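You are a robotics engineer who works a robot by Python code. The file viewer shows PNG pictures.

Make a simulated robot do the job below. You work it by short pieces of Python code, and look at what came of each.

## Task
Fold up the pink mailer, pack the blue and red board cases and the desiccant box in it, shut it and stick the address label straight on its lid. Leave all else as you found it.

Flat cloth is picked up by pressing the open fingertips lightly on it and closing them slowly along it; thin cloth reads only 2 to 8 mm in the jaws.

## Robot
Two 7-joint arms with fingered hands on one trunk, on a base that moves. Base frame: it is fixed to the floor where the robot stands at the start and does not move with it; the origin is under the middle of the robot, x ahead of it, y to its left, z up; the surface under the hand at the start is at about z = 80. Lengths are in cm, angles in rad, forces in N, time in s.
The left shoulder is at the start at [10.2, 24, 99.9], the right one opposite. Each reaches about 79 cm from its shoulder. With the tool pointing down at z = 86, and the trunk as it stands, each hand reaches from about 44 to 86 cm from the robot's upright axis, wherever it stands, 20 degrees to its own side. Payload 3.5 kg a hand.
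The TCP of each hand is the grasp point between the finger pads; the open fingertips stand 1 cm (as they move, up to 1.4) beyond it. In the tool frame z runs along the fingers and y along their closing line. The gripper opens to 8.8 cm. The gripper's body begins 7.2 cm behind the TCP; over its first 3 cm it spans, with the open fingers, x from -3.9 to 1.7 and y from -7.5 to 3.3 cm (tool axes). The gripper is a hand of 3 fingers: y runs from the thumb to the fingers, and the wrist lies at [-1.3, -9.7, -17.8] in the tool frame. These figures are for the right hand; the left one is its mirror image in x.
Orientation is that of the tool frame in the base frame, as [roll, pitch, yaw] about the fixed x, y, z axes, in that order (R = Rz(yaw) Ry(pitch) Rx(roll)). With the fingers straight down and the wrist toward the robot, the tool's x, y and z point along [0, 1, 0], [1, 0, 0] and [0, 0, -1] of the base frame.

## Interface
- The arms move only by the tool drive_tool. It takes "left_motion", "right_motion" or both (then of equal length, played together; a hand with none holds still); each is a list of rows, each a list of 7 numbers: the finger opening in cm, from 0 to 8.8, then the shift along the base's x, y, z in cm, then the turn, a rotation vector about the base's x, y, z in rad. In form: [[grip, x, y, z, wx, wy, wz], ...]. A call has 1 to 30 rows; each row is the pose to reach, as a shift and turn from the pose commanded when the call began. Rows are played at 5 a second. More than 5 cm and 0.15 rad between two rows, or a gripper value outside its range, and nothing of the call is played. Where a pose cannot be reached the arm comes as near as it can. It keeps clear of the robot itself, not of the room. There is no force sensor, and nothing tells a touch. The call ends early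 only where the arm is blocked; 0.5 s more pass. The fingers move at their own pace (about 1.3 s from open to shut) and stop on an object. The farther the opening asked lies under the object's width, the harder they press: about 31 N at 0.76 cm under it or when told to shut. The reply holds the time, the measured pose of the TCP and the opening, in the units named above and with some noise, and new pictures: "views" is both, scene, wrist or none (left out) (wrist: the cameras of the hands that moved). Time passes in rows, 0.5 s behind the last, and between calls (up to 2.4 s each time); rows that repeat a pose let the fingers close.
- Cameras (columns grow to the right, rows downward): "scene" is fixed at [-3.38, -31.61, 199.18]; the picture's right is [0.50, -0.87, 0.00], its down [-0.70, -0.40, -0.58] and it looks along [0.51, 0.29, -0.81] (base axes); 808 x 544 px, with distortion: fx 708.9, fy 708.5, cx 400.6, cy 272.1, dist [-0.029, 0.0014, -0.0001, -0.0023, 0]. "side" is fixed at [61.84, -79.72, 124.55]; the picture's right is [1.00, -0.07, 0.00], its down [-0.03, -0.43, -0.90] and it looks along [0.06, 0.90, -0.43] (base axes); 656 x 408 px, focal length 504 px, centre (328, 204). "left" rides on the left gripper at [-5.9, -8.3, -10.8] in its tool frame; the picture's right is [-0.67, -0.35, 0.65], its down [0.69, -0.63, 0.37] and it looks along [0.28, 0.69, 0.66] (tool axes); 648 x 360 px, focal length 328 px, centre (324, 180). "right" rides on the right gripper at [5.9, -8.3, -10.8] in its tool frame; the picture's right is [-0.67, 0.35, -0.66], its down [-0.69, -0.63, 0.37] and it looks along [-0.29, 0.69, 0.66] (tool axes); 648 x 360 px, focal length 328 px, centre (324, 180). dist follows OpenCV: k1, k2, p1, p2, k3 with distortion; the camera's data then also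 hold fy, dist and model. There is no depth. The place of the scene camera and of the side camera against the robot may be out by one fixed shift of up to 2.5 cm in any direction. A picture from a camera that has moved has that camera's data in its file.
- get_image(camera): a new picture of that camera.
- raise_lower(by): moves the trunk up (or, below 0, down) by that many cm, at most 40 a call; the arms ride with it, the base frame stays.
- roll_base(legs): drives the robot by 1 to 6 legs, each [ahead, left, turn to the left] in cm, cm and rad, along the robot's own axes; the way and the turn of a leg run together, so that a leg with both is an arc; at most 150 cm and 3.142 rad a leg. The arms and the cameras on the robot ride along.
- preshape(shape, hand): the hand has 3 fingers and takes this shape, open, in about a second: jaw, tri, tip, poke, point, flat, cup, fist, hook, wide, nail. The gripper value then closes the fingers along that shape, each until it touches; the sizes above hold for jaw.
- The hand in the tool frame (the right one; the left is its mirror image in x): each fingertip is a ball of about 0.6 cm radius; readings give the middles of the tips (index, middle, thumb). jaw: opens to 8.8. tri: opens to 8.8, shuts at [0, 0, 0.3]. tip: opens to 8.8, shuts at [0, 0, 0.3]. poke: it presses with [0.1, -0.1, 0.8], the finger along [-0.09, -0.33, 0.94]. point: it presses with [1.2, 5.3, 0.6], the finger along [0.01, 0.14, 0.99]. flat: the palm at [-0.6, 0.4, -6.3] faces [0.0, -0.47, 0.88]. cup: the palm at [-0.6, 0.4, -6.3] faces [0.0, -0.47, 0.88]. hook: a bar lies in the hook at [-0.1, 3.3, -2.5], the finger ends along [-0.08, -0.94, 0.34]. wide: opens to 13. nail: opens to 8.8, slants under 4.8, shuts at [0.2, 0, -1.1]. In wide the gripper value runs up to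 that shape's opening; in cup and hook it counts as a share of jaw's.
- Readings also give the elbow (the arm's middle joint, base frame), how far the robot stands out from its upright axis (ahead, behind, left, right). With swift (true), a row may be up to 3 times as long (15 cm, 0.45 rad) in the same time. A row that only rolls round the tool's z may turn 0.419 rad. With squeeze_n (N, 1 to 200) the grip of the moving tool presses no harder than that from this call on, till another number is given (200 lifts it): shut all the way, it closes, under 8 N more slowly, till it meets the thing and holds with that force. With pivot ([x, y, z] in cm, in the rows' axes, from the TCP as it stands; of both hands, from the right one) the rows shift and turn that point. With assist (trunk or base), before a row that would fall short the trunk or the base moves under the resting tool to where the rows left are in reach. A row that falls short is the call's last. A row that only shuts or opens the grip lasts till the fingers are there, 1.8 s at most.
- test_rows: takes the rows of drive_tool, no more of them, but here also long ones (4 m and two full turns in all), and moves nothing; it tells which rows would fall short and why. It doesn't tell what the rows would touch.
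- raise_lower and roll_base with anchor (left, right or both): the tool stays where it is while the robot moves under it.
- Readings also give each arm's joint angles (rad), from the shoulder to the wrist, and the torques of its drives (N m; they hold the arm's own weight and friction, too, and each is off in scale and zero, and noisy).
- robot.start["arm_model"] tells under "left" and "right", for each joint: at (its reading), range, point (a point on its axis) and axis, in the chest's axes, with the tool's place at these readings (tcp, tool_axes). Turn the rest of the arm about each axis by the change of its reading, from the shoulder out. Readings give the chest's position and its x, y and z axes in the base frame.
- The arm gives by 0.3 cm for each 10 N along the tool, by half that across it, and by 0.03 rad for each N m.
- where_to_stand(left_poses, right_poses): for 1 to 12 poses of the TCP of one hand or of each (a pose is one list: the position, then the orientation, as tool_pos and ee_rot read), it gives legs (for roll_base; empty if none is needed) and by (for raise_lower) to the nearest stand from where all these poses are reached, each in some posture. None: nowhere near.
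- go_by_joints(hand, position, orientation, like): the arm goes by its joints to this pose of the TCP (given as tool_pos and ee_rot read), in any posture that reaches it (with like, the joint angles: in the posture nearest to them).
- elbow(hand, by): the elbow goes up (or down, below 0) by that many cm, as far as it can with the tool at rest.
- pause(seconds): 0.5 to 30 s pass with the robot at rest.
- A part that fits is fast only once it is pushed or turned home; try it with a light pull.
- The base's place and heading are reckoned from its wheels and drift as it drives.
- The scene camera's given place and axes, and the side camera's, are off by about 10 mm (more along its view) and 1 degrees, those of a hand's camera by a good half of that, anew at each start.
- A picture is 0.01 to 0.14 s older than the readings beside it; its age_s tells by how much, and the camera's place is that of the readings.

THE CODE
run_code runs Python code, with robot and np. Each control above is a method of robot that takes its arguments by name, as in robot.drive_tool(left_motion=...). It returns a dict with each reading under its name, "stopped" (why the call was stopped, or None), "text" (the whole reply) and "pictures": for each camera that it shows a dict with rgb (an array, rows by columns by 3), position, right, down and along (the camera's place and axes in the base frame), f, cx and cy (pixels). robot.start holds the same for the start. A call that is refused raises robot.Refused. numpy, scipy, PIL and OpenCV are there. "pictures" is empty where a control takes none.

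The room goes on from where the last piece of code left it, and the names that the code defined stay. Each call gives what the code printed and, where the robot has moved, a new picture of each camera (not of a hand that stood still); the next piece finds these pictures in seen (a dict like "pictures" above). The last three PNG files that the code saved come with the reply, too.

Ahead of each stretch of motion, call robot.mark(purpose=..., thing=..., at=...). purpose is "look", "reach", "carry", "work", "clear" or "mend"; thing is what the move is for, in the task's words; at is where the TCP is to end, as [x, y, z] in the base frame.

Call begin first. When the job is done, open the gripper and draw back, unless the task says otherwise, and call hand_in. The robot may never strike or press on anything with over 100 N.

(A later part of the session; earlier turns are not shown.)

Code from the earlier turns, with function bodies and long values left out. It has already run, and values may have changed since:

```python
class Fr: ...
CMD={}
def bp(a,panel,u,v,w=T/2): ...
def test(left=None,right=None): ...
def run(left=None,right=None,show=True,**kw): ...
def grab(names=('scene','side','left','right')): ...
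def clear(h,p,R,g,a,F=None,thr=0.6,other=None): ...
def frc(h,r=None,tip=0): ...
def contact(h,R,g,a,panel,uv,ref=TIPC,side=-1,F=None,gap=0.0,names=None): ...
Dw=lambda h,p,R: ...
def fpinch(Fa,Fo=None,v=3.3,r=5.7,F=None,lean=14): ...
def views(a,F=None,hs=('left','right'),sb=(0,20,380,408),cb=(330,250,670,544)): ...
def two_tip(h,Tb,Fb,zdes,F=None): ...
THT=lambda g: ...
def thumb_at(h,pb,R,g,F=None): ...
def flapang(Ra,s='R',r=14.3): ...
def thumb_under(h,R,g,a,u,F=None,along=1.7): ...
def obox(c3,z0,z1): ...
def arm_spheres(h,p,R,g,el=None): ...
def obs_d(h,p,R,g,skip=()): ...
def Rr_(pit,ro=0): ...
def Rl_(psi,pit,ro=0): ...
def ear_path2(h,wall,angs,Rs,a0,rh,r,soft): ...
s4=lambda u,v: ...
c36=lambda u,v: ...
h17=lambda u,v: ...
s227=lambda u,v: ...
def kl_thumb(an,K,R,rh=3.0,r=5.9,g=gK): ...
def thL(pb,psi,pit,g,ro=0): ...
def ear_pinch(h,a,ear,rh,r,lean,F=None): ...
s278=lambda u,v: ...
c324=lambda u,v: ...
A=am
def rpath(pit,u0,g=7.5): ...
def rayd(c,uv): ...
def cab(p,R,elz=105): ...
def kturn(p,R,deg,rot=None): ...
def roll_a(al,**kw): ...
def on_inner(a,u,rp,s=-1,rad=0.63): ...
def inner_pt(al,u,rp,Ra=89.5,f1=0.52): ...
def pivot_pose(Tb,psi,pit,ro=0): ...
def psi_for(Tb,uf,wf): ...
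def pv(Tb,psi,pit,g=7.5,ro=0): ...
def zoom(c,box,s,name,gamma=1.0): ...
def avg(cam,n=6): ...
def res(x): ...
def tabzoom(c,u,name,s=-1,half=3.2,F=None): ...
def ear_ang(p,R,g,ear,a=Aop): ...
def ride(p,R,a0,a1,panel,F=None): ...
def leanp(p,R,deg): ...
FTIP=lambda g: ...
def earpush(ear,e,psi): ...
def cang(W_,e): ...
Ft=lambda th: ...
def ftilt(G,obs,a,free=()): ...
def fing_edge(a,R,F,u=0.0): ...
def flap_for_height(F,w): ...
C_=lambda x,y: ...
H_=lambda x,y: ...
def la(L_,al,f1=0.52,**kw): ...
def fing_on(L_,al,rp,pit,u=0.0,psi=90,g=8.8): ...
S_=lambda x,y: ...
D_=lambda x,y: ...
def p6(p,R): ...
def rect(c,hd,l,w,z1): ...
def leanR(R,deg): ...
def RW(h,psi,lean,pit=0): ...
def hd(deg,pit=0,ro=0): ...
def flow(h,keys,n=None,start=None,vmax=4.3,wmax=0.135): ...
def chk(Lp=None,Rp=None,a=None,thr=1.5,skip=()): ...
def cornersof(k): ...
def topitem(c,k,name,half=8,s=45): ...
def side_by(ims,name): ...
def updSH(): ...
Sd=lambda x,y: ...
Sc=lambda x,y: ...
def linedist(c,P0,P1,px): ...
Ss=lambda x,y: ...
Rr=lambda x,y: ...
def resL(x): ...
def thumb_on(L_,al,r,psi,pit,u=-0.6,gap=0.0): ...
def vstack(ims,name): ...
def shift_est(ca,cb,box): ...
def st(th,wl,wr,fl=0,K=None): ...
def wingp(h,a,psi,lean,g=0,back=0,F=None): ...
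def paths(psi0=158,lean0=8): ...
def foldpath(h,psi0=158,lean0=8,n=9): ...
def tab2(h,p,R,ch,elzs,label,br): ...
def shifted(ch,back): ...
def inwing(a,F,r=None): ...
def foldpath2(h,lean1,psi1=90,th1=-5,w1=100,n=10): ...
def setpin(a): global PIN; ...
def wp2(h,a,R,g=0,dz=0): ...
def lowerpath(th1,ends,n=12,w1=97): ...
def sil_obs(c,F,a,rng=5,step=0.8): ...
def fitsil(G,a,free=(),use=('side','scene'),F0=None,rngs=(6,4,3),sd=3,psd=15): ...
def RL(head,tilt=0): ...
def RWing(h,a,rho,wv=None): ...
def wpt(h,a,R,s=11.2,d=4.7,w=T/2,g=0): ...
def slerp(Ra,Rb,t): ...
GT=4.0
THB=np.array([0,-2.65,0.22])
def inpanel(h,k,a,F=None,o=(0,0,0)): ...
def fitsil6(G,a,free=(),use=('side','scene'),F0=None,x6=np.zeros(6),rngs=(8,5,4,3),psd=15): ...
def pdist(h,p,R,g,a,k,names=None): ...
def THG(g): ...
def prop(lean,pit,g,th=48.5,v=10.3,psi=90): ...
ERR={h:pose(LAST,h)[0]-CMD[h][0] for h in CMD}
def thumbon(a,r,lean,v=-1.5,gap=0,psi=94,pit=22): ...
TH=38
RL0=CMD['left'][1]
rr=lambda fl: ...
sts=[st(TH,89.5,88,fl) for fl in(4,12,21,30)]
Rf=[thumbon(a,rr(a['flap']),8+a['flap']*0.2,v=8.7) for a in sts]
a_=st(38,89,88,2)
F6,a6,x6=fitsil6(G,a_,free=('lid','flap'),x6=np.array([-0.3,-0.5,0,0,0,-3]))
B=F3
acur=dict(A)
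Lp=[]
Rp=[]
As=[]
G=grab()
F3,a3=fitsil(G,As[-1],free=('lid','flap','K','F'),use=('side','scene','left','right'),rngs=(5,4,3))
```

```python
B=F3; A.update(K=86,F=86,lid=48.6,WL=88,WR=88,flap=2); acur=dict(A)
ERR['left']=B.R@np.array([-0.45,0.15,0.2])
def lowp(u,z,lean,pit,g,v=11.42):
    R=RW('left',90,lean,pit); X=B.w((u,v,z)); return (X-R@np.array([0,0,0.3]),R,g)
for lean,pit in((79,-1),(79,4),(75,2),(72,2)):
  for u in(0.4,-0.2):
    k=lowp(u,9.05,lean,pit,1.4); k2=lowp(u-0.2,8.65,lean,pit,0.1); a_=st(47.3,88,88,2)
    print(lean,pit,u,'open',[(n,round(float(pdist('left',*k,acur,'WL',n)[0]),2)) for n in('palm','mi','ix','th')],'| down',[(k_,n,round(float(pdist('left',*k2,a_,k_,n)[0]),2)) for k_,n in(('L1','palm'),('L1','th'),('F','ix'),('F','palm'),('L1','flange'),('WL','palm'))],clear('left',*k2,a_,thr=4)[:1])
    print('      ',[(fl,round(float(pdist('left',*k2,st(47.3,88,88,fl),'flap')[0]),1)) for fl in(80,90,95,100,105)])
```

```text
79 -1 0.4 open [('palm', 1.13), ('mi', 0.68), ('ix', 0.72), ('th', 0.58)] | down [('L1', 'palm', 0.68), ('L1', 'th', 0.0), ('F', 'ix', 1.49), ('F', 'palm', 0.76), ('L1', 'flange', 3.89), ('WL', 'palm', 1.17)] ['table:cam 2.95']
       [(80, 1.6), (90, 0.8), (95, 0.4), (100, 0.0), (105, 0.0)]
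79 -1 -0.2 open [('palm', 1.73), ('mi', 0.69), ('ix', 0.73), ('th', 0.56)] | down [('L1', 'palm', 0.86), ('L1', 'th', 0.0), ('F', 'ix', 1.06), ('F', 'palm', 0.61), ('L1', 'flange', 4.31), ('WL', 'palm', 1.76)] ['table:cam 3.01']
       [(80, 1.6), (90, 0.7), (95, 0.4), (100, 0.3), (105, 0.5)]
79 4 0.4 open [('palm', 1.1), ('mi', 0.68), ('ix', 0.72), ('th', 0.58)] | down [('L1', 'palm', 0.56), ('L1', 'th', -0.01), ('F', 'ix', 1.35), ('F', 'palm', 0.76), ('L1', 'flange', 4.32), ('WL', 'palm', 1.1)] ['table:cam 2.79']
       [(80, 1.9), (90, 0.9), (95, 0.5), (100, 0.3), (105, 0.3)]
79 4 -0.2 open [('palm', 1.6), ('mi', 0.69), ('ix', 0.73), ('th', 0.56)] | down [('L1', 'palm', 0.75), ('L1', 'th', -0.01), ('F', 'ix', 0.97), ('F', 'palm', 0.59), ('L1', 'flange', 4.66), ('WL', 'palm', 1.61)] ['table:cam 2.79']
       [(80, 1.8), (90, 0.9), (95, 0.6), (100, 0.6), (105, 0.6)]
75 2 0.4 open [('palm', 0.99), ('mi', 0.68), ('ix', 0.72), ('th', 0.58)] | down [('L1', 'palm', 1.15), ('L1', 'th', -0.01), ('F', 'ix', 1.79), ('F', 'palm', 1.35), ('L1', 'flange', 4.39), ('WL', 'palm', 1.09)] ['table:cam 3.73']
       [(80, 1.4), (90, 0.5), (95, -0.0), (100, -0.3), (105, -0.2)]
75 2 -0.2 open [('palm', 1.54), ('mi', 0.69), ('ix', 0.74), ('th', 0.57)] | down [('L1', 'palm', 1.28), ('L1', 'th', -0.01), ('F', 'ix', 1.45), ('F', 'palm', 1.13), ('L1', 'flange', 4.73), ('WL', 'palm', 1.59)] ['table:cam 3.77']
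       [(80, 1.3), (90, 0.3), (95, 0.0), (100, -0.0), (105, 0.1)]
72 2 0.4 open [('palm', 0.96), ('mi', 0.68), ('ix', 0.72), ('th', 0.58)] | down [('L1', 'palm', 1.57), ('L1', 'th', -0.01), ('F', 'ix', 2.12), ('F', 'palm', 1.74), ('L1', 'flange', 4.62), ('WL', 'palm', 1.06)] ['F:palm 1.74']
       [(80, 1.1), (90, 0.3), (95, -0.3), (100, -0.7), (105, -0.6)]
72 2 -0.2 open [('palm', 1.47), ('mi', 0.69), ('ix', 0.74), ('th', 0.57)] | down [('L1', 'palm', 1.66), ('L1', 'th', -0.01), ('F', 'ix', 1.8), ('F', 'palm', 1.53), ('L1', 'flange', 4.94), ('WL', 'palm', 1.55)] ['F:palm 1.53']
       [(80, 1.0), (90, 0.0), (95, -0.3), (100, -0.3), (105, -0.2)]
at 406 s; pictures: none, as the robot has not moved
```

```python
k=lowp(0.0,9.1,78,2,1.4); k=(k[0]-ERR['left'],k[1],1.4)
Lp=flow('left',[k],n=4)
Lp+=[(*k[:2],0),(k[0]+B.R@[-0.06,0,-0.42],k[1],0),(k[0]+B.R@[-0.08,0,-0.8],k[1],0)]
test(Lp,None)
robot.mark(purpose='reach',thing='left wing and side wall of the mailer',at=[float(x) for x in Lp[-1][0]])
f0=frc('left',tip=2)
r=run(Lp,None,squeeze_n=30)
G=grab()
F3,a3=fitsil(G,st(47,88,88,2),free=('lid','flap','K','F'),use=('side','scene','left','right'),rngs=(5,4,3))
views(a3,F3); print(inpanel('right','flap',a3,F3,(31.4,0,0))); inwing(a3,F3); print(frc('right',tip=2),f0,frc('left',tip=2))
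```

```text
every row is in reach
left fingertips at the last pose, as now bent (base frame): [[46.5, -1.5, 87.9], [46.7, -1.7, 89.3], [47.1, 1.0, 88.4]]
NOTE ["left joints allow a turn about the tool's z of: [5.236, -2.269]"]
t 408.7 stopped None
left jaw tcp [-0.49 11.32  8.39] err(B) [-0.57  0.04  0.23] rot [ 0.03 -0.15  0.32] open 0.0
   tips [[-0.31, 10.99, 7.89], [-0.01, 10.95, 9.51], [-0.31, 11.82, 8.41]] tool [[-0.45, 0.32, 0.29], [1.19, 0.36, 0.25], [0.06, -0.51, 0.16]]
   q [0.297, 0.883, -0.597, 1.986, 0.339, -0.185, -0.874] tau [5.59, 5.83, 4.83, 3.94, 0.12, 0.3, 0.09] elb [13.11, 34.44, 96.07]
right wide tcp [-7.03  5.29 25.05] err(B) [-0.24  0.09  0.27] rot [ 0.12 -0.35 -0.07] open 3.96
   tips [[-7.77, 7.72, 25.48], [-6.34, 7.91, 25.85], [-6.75, 2.84, 23.78]] tool [[0.49, 2.49, 0.43], [-0.99, 2.62, 0.34], [0.1, -2.76, 0.28]]
   q [1.299, 0.543, -0.843, 1.745, -1.902, 1.079, 2.423] tau [12.97, 3.23, 6.74, 0.57, 0.13, -0.33, 0.06] elb [22.25, -43.98, 108.88]
n 418 rms 0.77 vs B [-0.1  -0.15  0.  ] 0.21 {'lid': 51.7, 'flap': 3.0, 'K': 86.1, 'F': 86.2} theta 47.8
[[8.11, 7.9, -2.6], [7.23, 8.08, -3.79], [6.26, 3.01, -1.92]]
left [[6.59, 5.74, 0.45], [7.46, 4.34, 0.44], [6.94, 5.38, -0.39]]
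right [[23.93, 2.94, 19.2], [23.12, 4.18, 19.34], [22.06, 2.18, 14.34]]
[ 0.64  1.05 -0.6 ] [  0.89  -6.51 -10.1 ] [ 1.9  -7.12 -8.55]
at 409 s; pictures: scene, left, side, s.png, c.png, h.png
```

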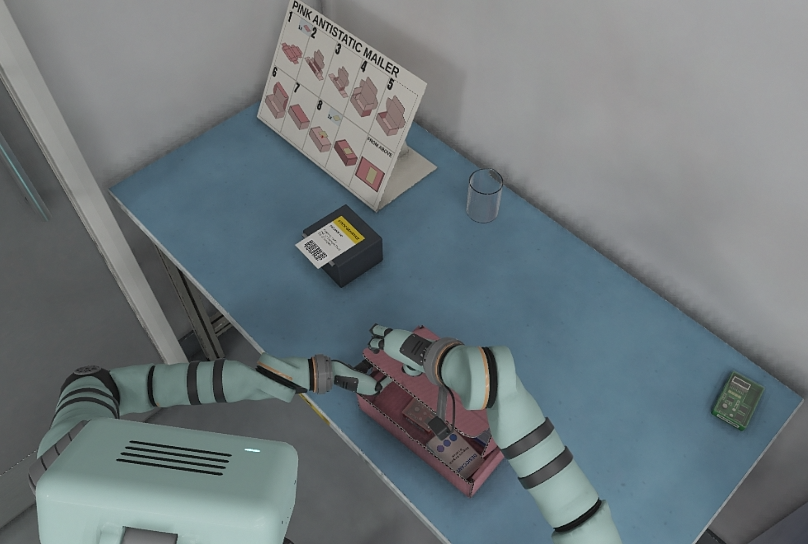

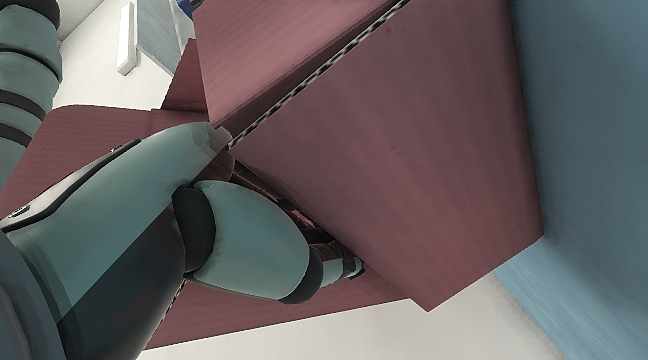

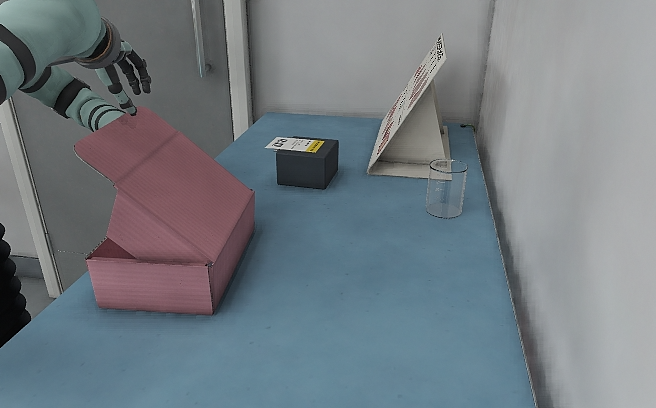

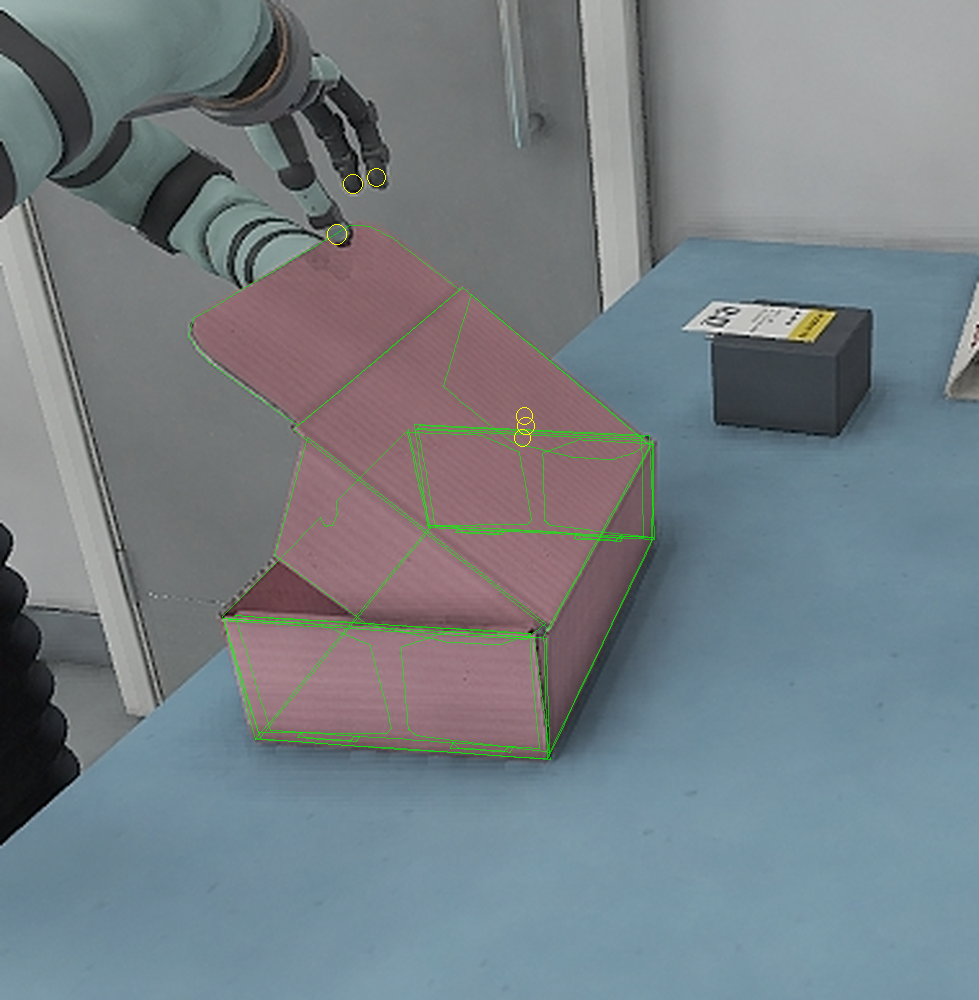

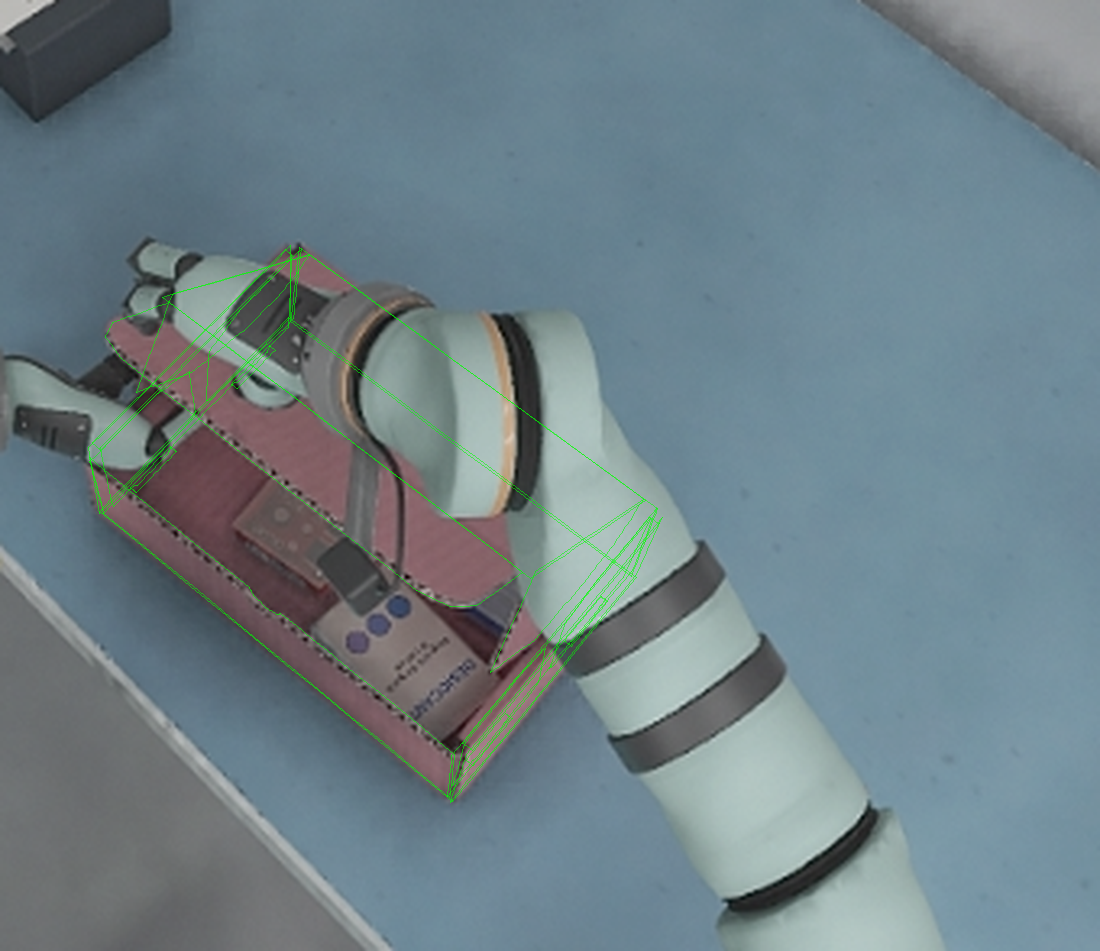

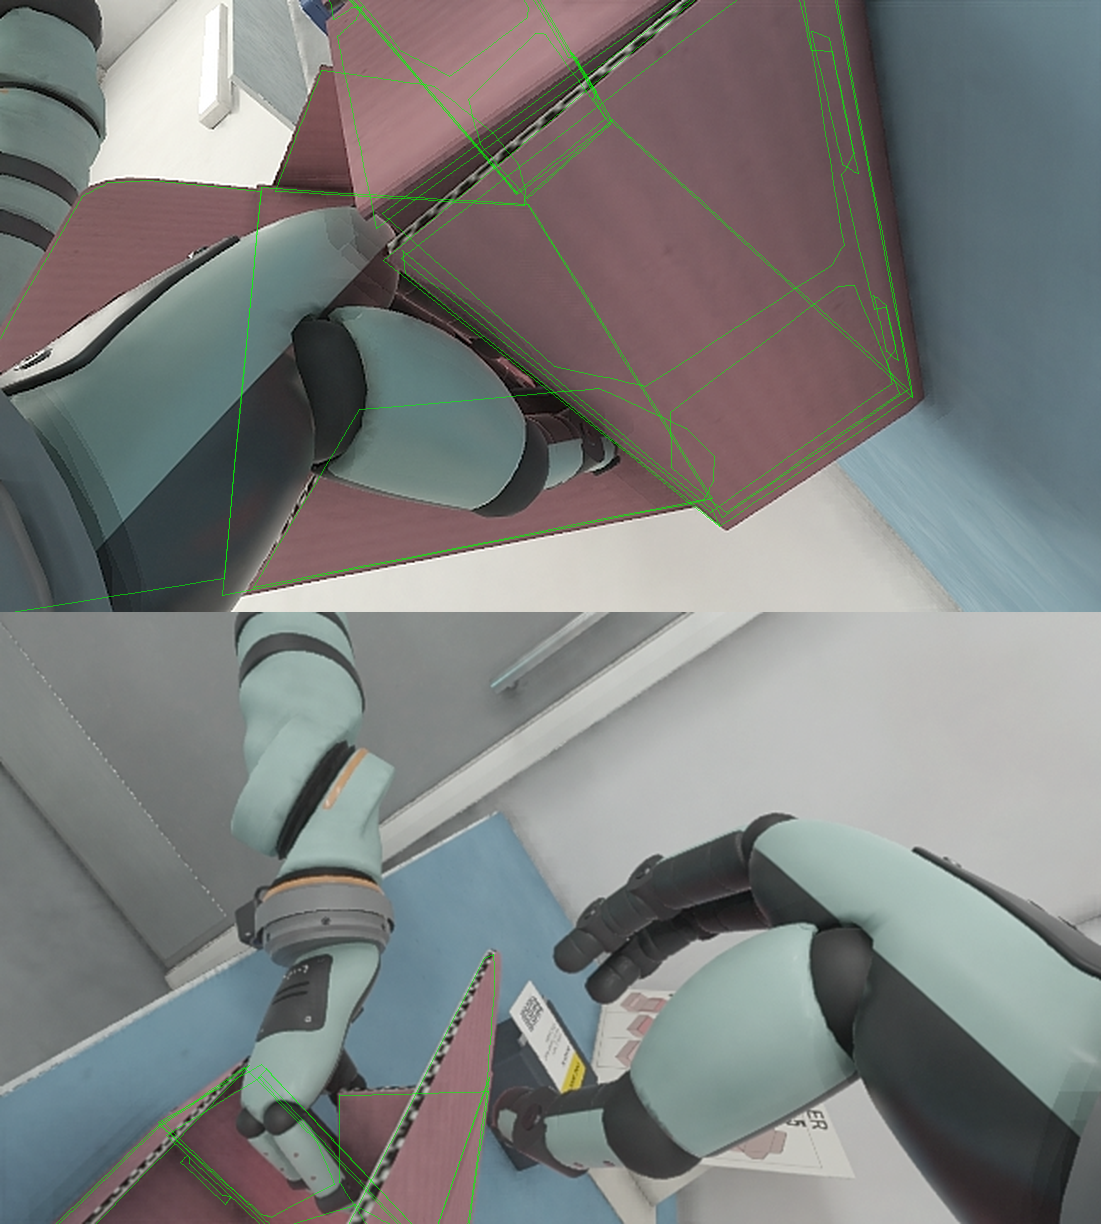

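```python
B=F3; A.update(K=86,F=86,lid=52.3,WL=88,WR=88,flap=3); TH=48.6
ERR['right']=B.R@np.array([-0.25,0.12,0.25])
Lp=[(CMD['left'][0]+[0,0,-0.3],CMD['left'][1],0)]
rr=lambda fl:6.45-0.6*np.radians(fl*0.8)
sts=[st(TH,88,88,fl) for fl in(3,10,18,27,35)]
Rf=[thumbon(a,rr(a['flap']),9+a['flap']*0.2,v=3.0) for a in sts]
robot.mark(purpose='work',thing='tuck flap of the mailer lid',at=[float(x) for x in Rf[-1][0]])
r=run(Lp,Rf)
G=grab()
F6,a6,x6=fitsil6(G,sts[-1],free=('lid','flap'))
F6,a6,x6=fitsil6(G,a6,free=('lid','flap','K'),x6=x6,use=('side','scene','left','right'),rngs=(5,4,3))
views(a6,F6); print(inpanel('right','flap',a6,F6,(31.4,0,0))); inwing(a6,F6); print(frc('right',tip=2),frc('left',tip=2))
```

```text
NOTE ["left joints allow a turn about the tool's z of: [5.236, -2.269]", "right joints allow a turn about the tool's z of: [0.524, -4.712]"]
t 410.2 stopped None
left jaw tcp [-0.31 11.5   8.11] err(B) [-0.52  0.07  0.25] rot [ 0.12 -0.15  0.31] open 0.0
   tips [[-0.13, 11.17, 7.61], [0.17, 11.13, 9.23], [0.01, 11.95, 8.4]] tool [[-0.45, 0.32, 0.29], [1.19, 0.36, 0.25], [0.35, -0.46, 0.24]]
   q [0.298, 0.876, -0.602, 1.972, 0.333, -0.175, -0.88] tau [5.76, 5.03, 4.46, 3.54, 0.15, 0.15, 0.11] elb [13.23, 34.62, 95.99]
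right wide tcp [-9.65  5.39 21.14] err(B) [-0.19  0.14  0.69] rot [-0.15 -0.5  -0.2 ] open 3.78
   tips [[-10.43, 7.82, 21.46], [-9.05, 8.01, 22.0], [-9.1, 3.23, 20.08]] tool [[0.49, 2.49, 0.43], [-0.99, 2.62, 0.34], [-0.08, -2.45, 0.28]]
   q [1.206, 0.564, -0.916, 1.916, -2.117, 0.99, 2.531] tau [10.49, 2.81, 4.54, 0.07, 0.18, 0.19, -0.02] elb [21.28, -45.11, 106.65]
n 395 rms 0.59 [ 0.07 -0.04 -0.05 -0.31 -0.59 -0.08] {'lid': 53.7, 'flap': 27.3} theta 49.7
n 527 rms 0.56 [ 0.07 -0.02 -0.1  -0.42 -0.89 -0.13] {'lid': 54.3, 'flap': 26.4, 'K': 85.3} theta 49.6
[[7.63, 7.65, -2.02], [6.41, 7.84, -2.86], [6.01, 3.07, -0.95]]
left [[6.73, 5.61, 0.46], [7.53, 4.18, 0.46], [7.13, 4.94, -0.34]]
right [[23.47, -0.84, 19.09], [22.76, 0.46, 19.23], [21.54, -1.24, 14.52]]
[0.55 0.6  4.62] [-0.74 -5.34 -6.73]
at 410 s; pictures: scene, right, left, side, s.png, c.png, h.png
```

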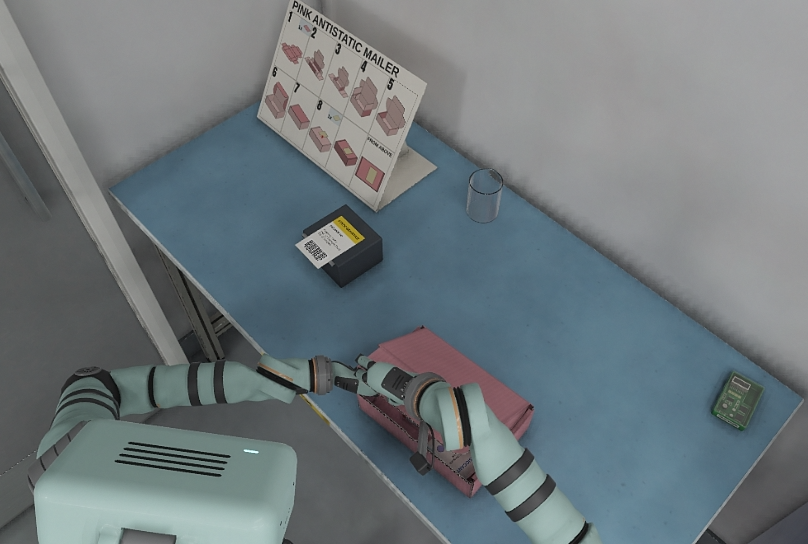

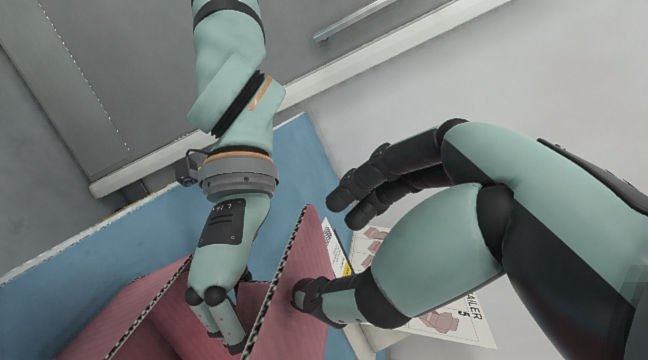

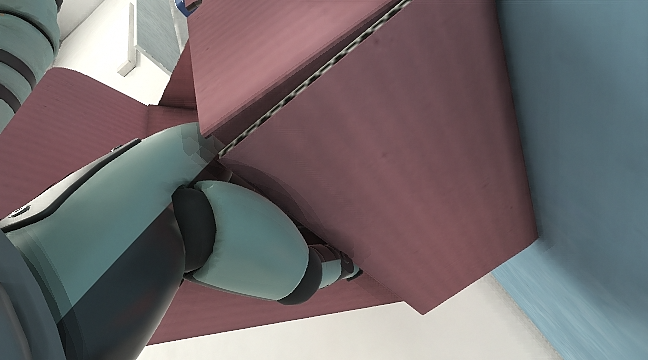

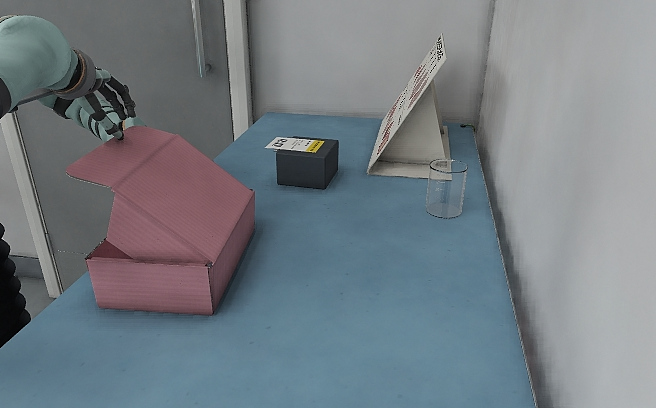

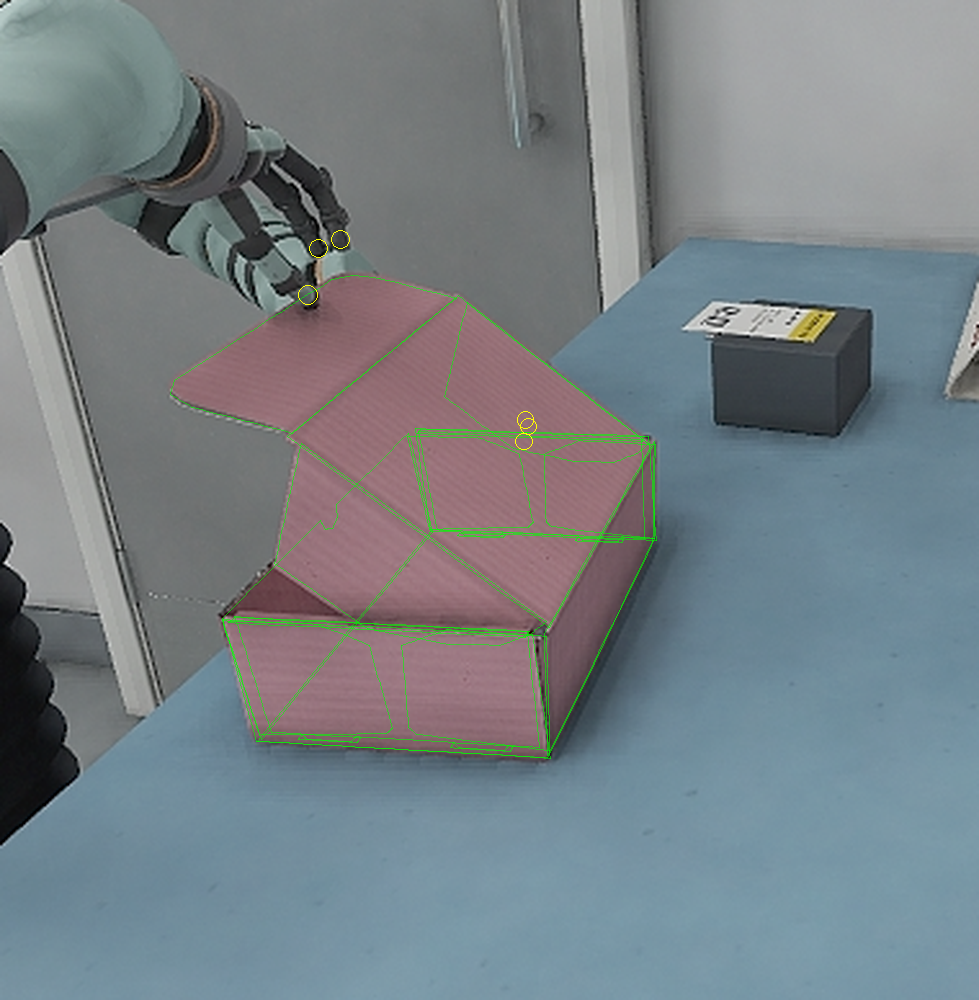

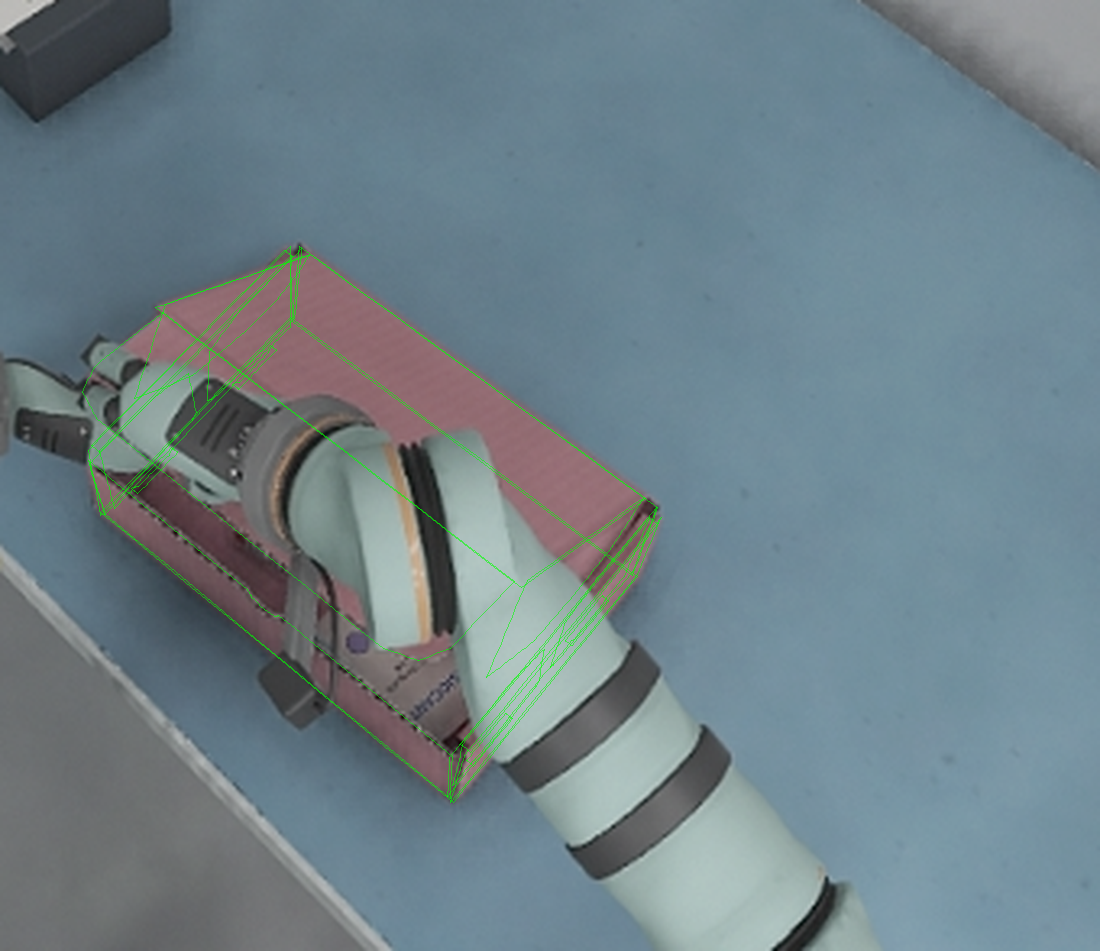

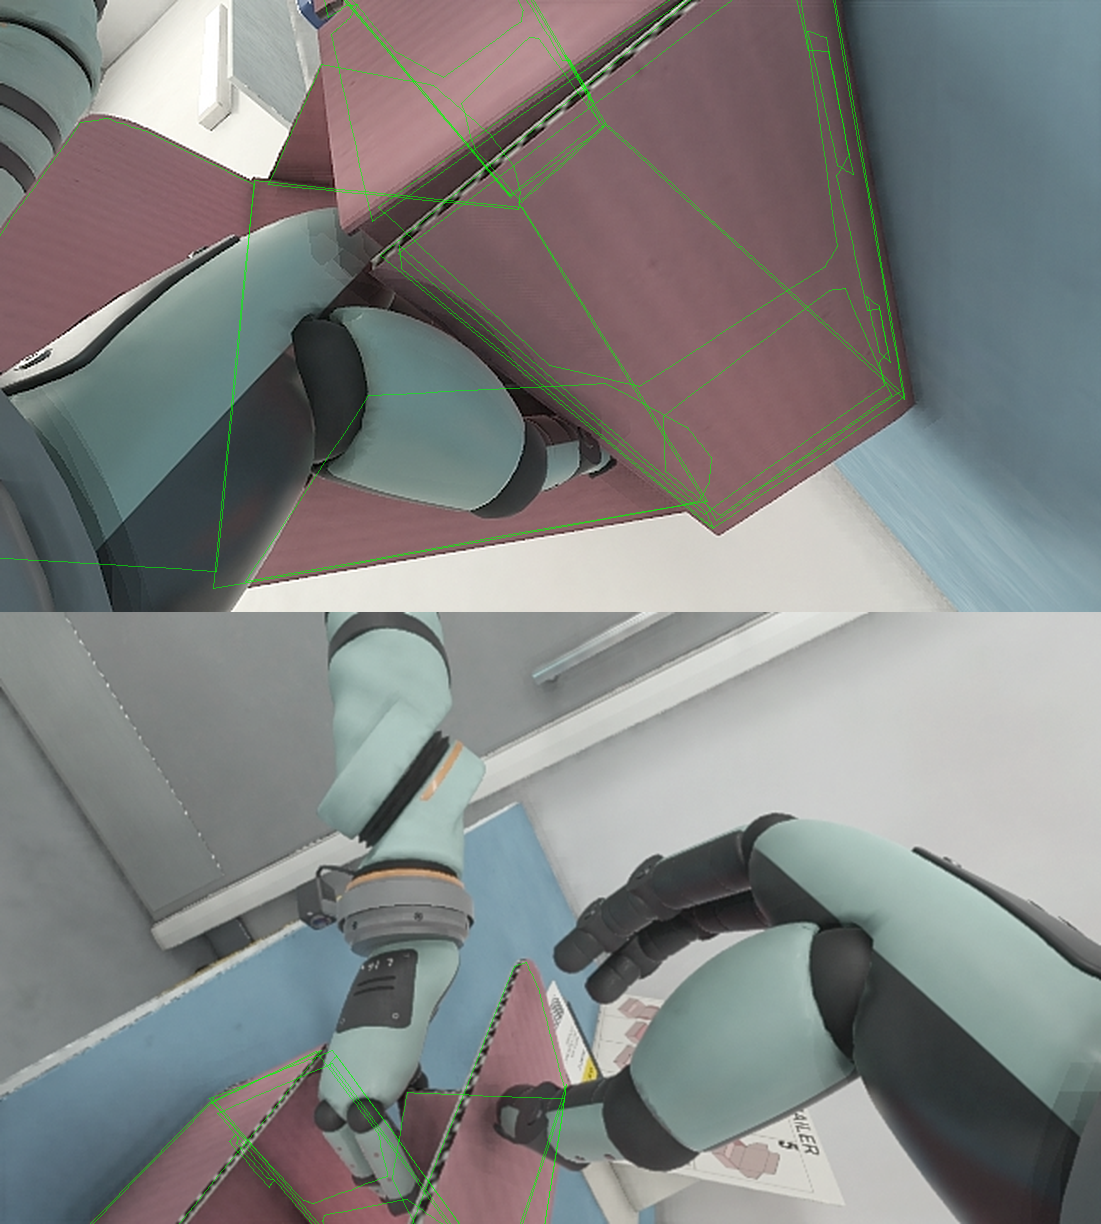

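```python
TH=49.6
sts=[st(TH,88,88,fl) for fl in(41,51,61,71,81,90,98,103)]
Rf=[thumbon(a,6.25-0.6*np.radians((a['flap']-35)*0.85),16+(a['flap']-35)*0.17,v=3.0+(a['flap']-35)*0.008,psi=94+(a['flap']-35)*0.05) for a in sts]
chk(None,Rf[1::2],sts[1::2],thr=1.2); test(None,Rf)
r=run(None,Rf)
G=grab()
F6,a6,x6=fitsil6(G,st(TH,88,88,94),free=('lid','flap'))
F6,a6,x6=fitsil6(G,a6,free=('lid','flap','K'),x6=x6,use=('side','scene','left','right'),rngs=(5,4,3))
views(a6,F6); print(inpanel('right','flap',a6,F6,(31.4,0,0))); inwing(a6,F6); print(frc('right',tip=2),frc('left',tip=2))
```

```text
0 R [-9.8  5.4 18.4] Dw39 ['flap:thtip -0.21']
1 R [-9.3  5.5 16.3] Dw39 ['flap:thtip -0.26']
2 R [-8.2  5.7 14.7] Dw40 ['flap:thtip -0.27']
3 R [-7.3  5.8 13.9] Dw41 ['flap:thtip -0.25']
every row is in reach
right fingertips at the last pose, as now bent (base frame): [[37.7, -2.0, 94.4], [39.1, -2.0, 95.3], [38.9, -6.8, 93.4]]
NOTE ["right joints allow a turn about the tool's z of: [0.524, -3.142]"]
t 412.3 stopped None
left jaw tcp [-0.22 11.43  8.15] err(B) [-0.44  0.    0.29] rot [-0.09 -0.27  0.33] open 0.0
   tips [[-0.04, 11.1, 7.65], [0.25, 11.06, 9.27], [0.03, 11.92, 8.31]] tool [[-0.45, 0.32, 0.29], [1.19, 0.36, 0.25], [0.21, -0.5, 0.2]]
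   q [0.3, 0.878, -0.602, 1.972, 0.333, -0.175, -0.878] tau [4.78, 5.86, 2.83, 2.67, 0.35, -0.13, 0.23] elb [13.23, 34.62, 95.99]
right wide tcp [-7.85  5.86 14.25] err(B) [-0.59  0.08  0.32] rot [-0.04 -0.2  -0.4 ] open 4.02
   tips [[-8.8, 8.25, 14.35], [-7.57, 8.52, 15.14], [-7.17, 3.32, 13.14]] tool [[0.49, 2.49, 0.43], [-0.99, 2.62, 0.34], [0.22, -2.83, 0.27]]
   q [1.122, 0.539, -1.035, 1.843, -2.215, 0.822, 2.367] tau [10.77, 3.04, 6.07, 0.6, -0.36, -0.57, -0.11] elb [19.94, -44.88, 103.72]
n 384 rms 0.59 [ 0.09 -0.04 -0.03 -0.19 -0.53 -0.03] {'lid': 52.8, 'flap': 106.1} theta 48.8
n 495 rms 0.64 [ 0.09 -0.02 -0.11 -0.47 -1.06 -0.02] {'lid': 53.1, 'flap': 105.7, 'K': 85.4} theta 48.5
[[5.51, 8.15, -3.39], [4.27, 8.41, -2.61], [5.96, 3.23, -1.39]]
left [[6.57, 5.63, 0.53], [7.4, 4.21, 0.53], [6.95, 5.1, -0.31]]
right [[17.56, -5.56, 19.74], [17.15, -4.15, 19.96], [15.51, -5.62, 14.82]]
[-2.75 -1.38  2.54] [ 0.46 -5.38 -3.92]
at 412 s; pictures: scene, right, side, s.png, c.png, h.png
```

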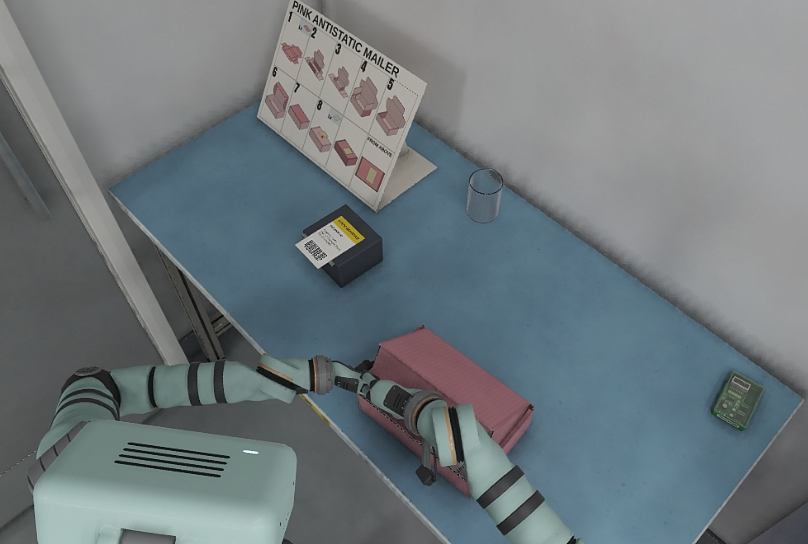

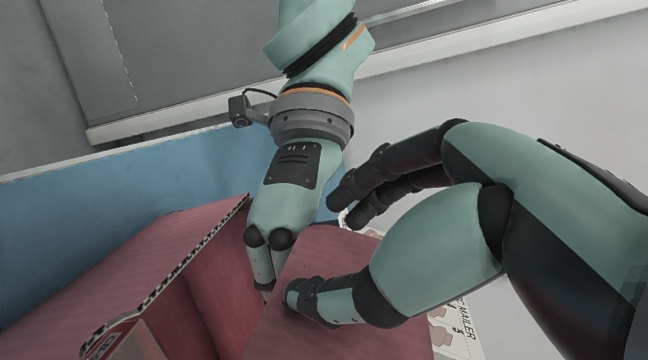

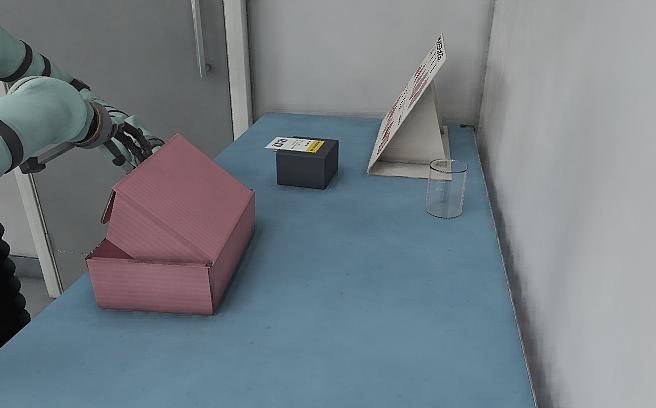

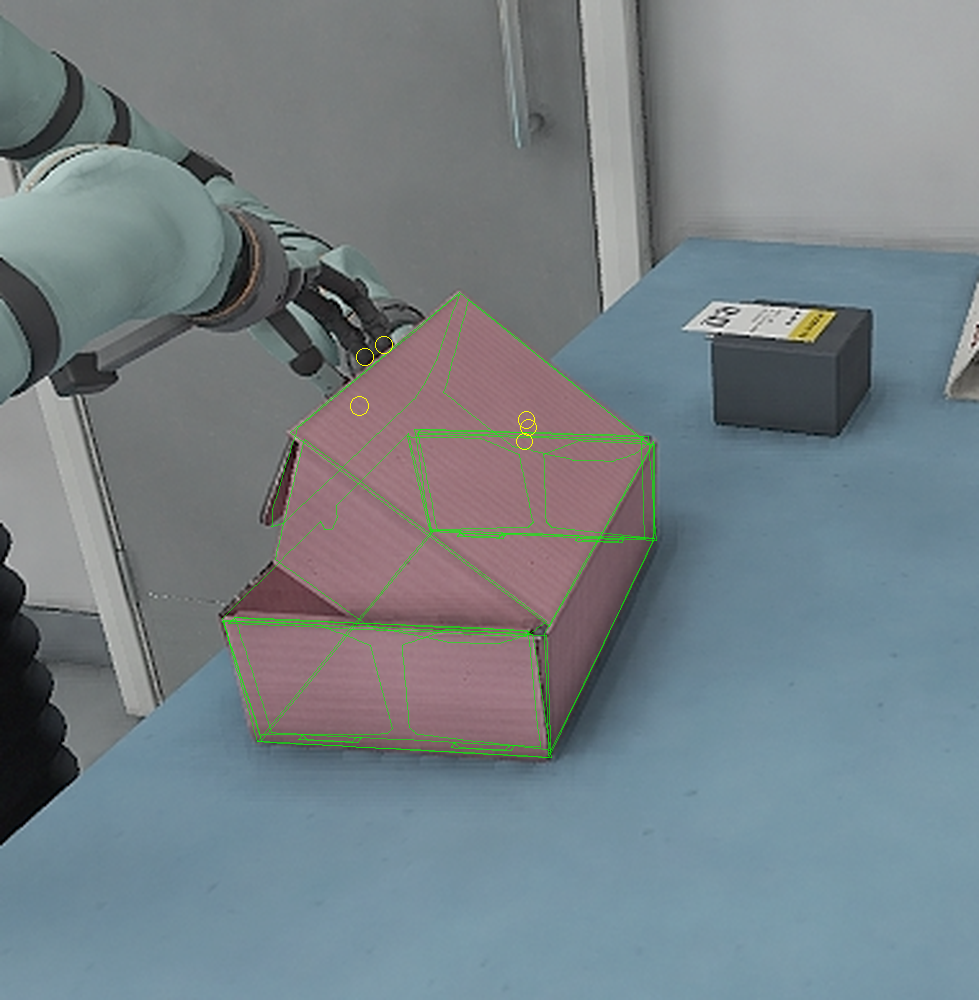

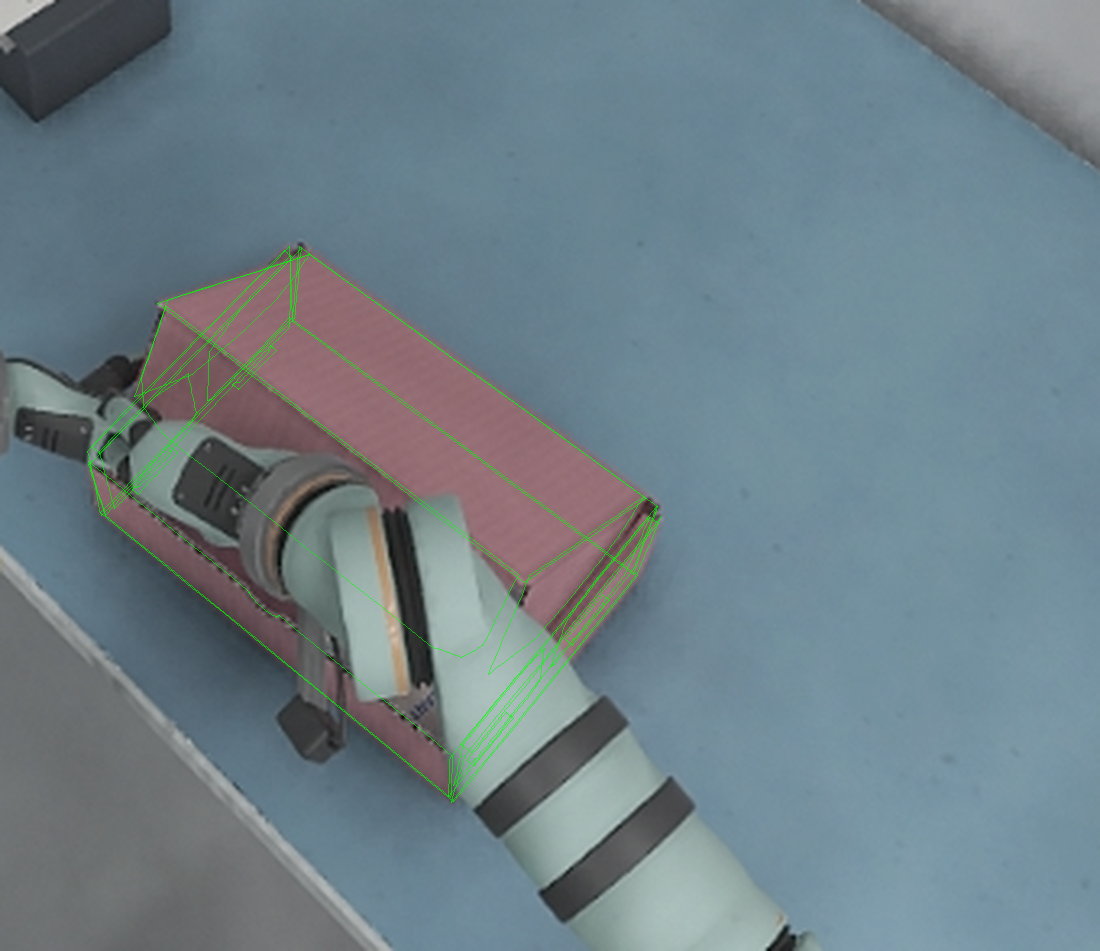

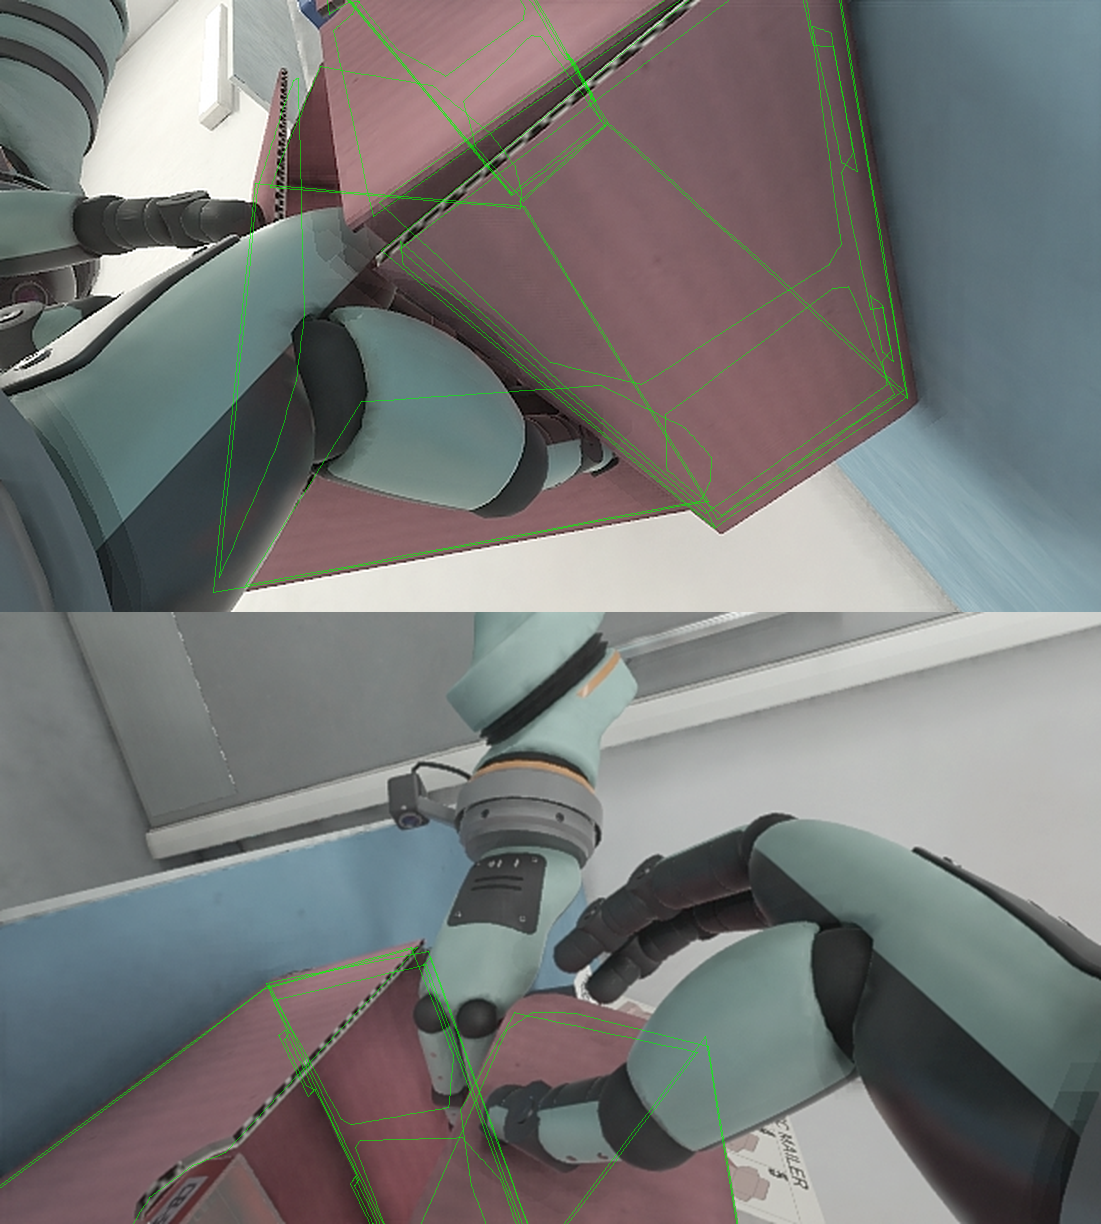

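```python
B=Fr(B.w([0.09,-0.03,0]),B.yaw); A.update(lid=52.7,flap=100.5); acur=dict(A); TH=48.7
ERR['left']=B.R@np.array([-0.45,0.08,0.25])
p0,R0_=CMD['left']; print(B.l(p0))
def lidon(a,s,lean,v=2.0,gap=0,psi=90,pit=0,h='left',g=0):
    R=RW(h,psi,lean,pit); p,nm=contact(h,R,g,a,'lid',(15.7+s,v),ref=np.array([0,0,0.3]),side=-1,gap=gap,names=('th','ix','mi')); return (p-ERR[h],R,g)
o=[(p0+[0,0,0.22],R0_,0),(p0+[0,0,0.22],R0_,1.5)]
k1=(p0+B.R@[-3.0,0,0.5],R0_,1.5); k2=(p0+B.R@[-6.3,0.6,1.0],RW('left',90,76,3),1.5); k3=(p0+B.R@[-6.6,5.5,1.8],RW('left',90,70,5),1.2)
k4=(B.w((-3.5,17.5,14.5)),RW('left',90,42,5),0.6); k5=(B.w((1.8,12.0,17.6)),RW('left',90,14,2),0); k6=lidon(acur,9.5,6,v=2.5,gap=0.5)
Lp=flow('left',[k1,k2,k3,k4,k5,k6],start=o[-1],vmax=3.6,wmax=0.135)
def real(h,L): return [(p+ERR[h],R,g) for p,R,g in L]
chk(real('left',o+Lp),None,acur,thr=1.0); test(o+Lp,None)
```

```text
[ 0.13 11.46  7.86]
0 L [-0.3 11.5  8.3] Dw37 ['F:palm 0.50', 'flap:palm 0.15', 'FL:palm 0.69', 'L:th0 -0.34', 'L1:thtip -0.39', 'L2:thtip -0.21', 'WL:mitip -0.11', 'hand:palm-ixtip 2.07'] 
1 L [-0.3 11.5  8.3] Dw37 ['F:palm 0.50', 'flap:palm 0.15', 'FL:palm 0.69', 'L:thtip -0.16', 'L1:thtip -0.16', 'L2:thtip 0.40', 'WL:mitip 0.63', 'hand:palm-ixtip 2.07'] 
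2 L [-2.5 11.5  8.5] Dw35 ['F:ix2 0.56', 'flap:mi2 0.73', 'FL:th0 0.77', 'L:thtip -0.06', 'L1:thtip -0.06', 'L2:thtip 0.45', 'WL:thtip 0.64', 'hand:palm-ixtip 1.85'] 
3 L [-6.4 11.9  9. ] Dw32 ['F:ix1 0.53', 'L:thtip 0.56', 'L1:thtip 0.56', 'L2:ixtip 0.82', 'WL:mitip 0.97', 'hand:mi2-ixtip 2.47'] 
4 L [-7.  15.6  9.6] Dw32 [] 
5 L [-6.7 17.1 10.3] Dw32 [] 
6 L [-5.9 17.2 11.7] Dw32 [] 
7 L [-5.  17.4 13.2] Dw32 [] 
8 L [-4.1 17.6 14.6] Dw34 [] 
9 L [-2.8 17.2 15.7] Dw36 [] 
10 L [-1.  15.9 16.8] Dw39 [] 
11 L [ 0.7 13.8 17.6] Dw42 [] 
12 L [ 1.5 11.5 17.8] Dw44 [] 
13 L [ 1.9  8.4 17.3] Dw46 [] 
14 L [ 2.3  4.6 16.2] Dw47 [] 
15 L [ 2.4  2.5 15.4] Dw48 ['lid:ixtip 0.49'] 
every row is in reach
left fingertips at the last pose, as now bent (base frame): [[47.1, -9.9, 95.1], [48.7, -10.3, 95.4], [47.9, -9.2, 95.3]]
at 412 s; pictures: scene, side
```

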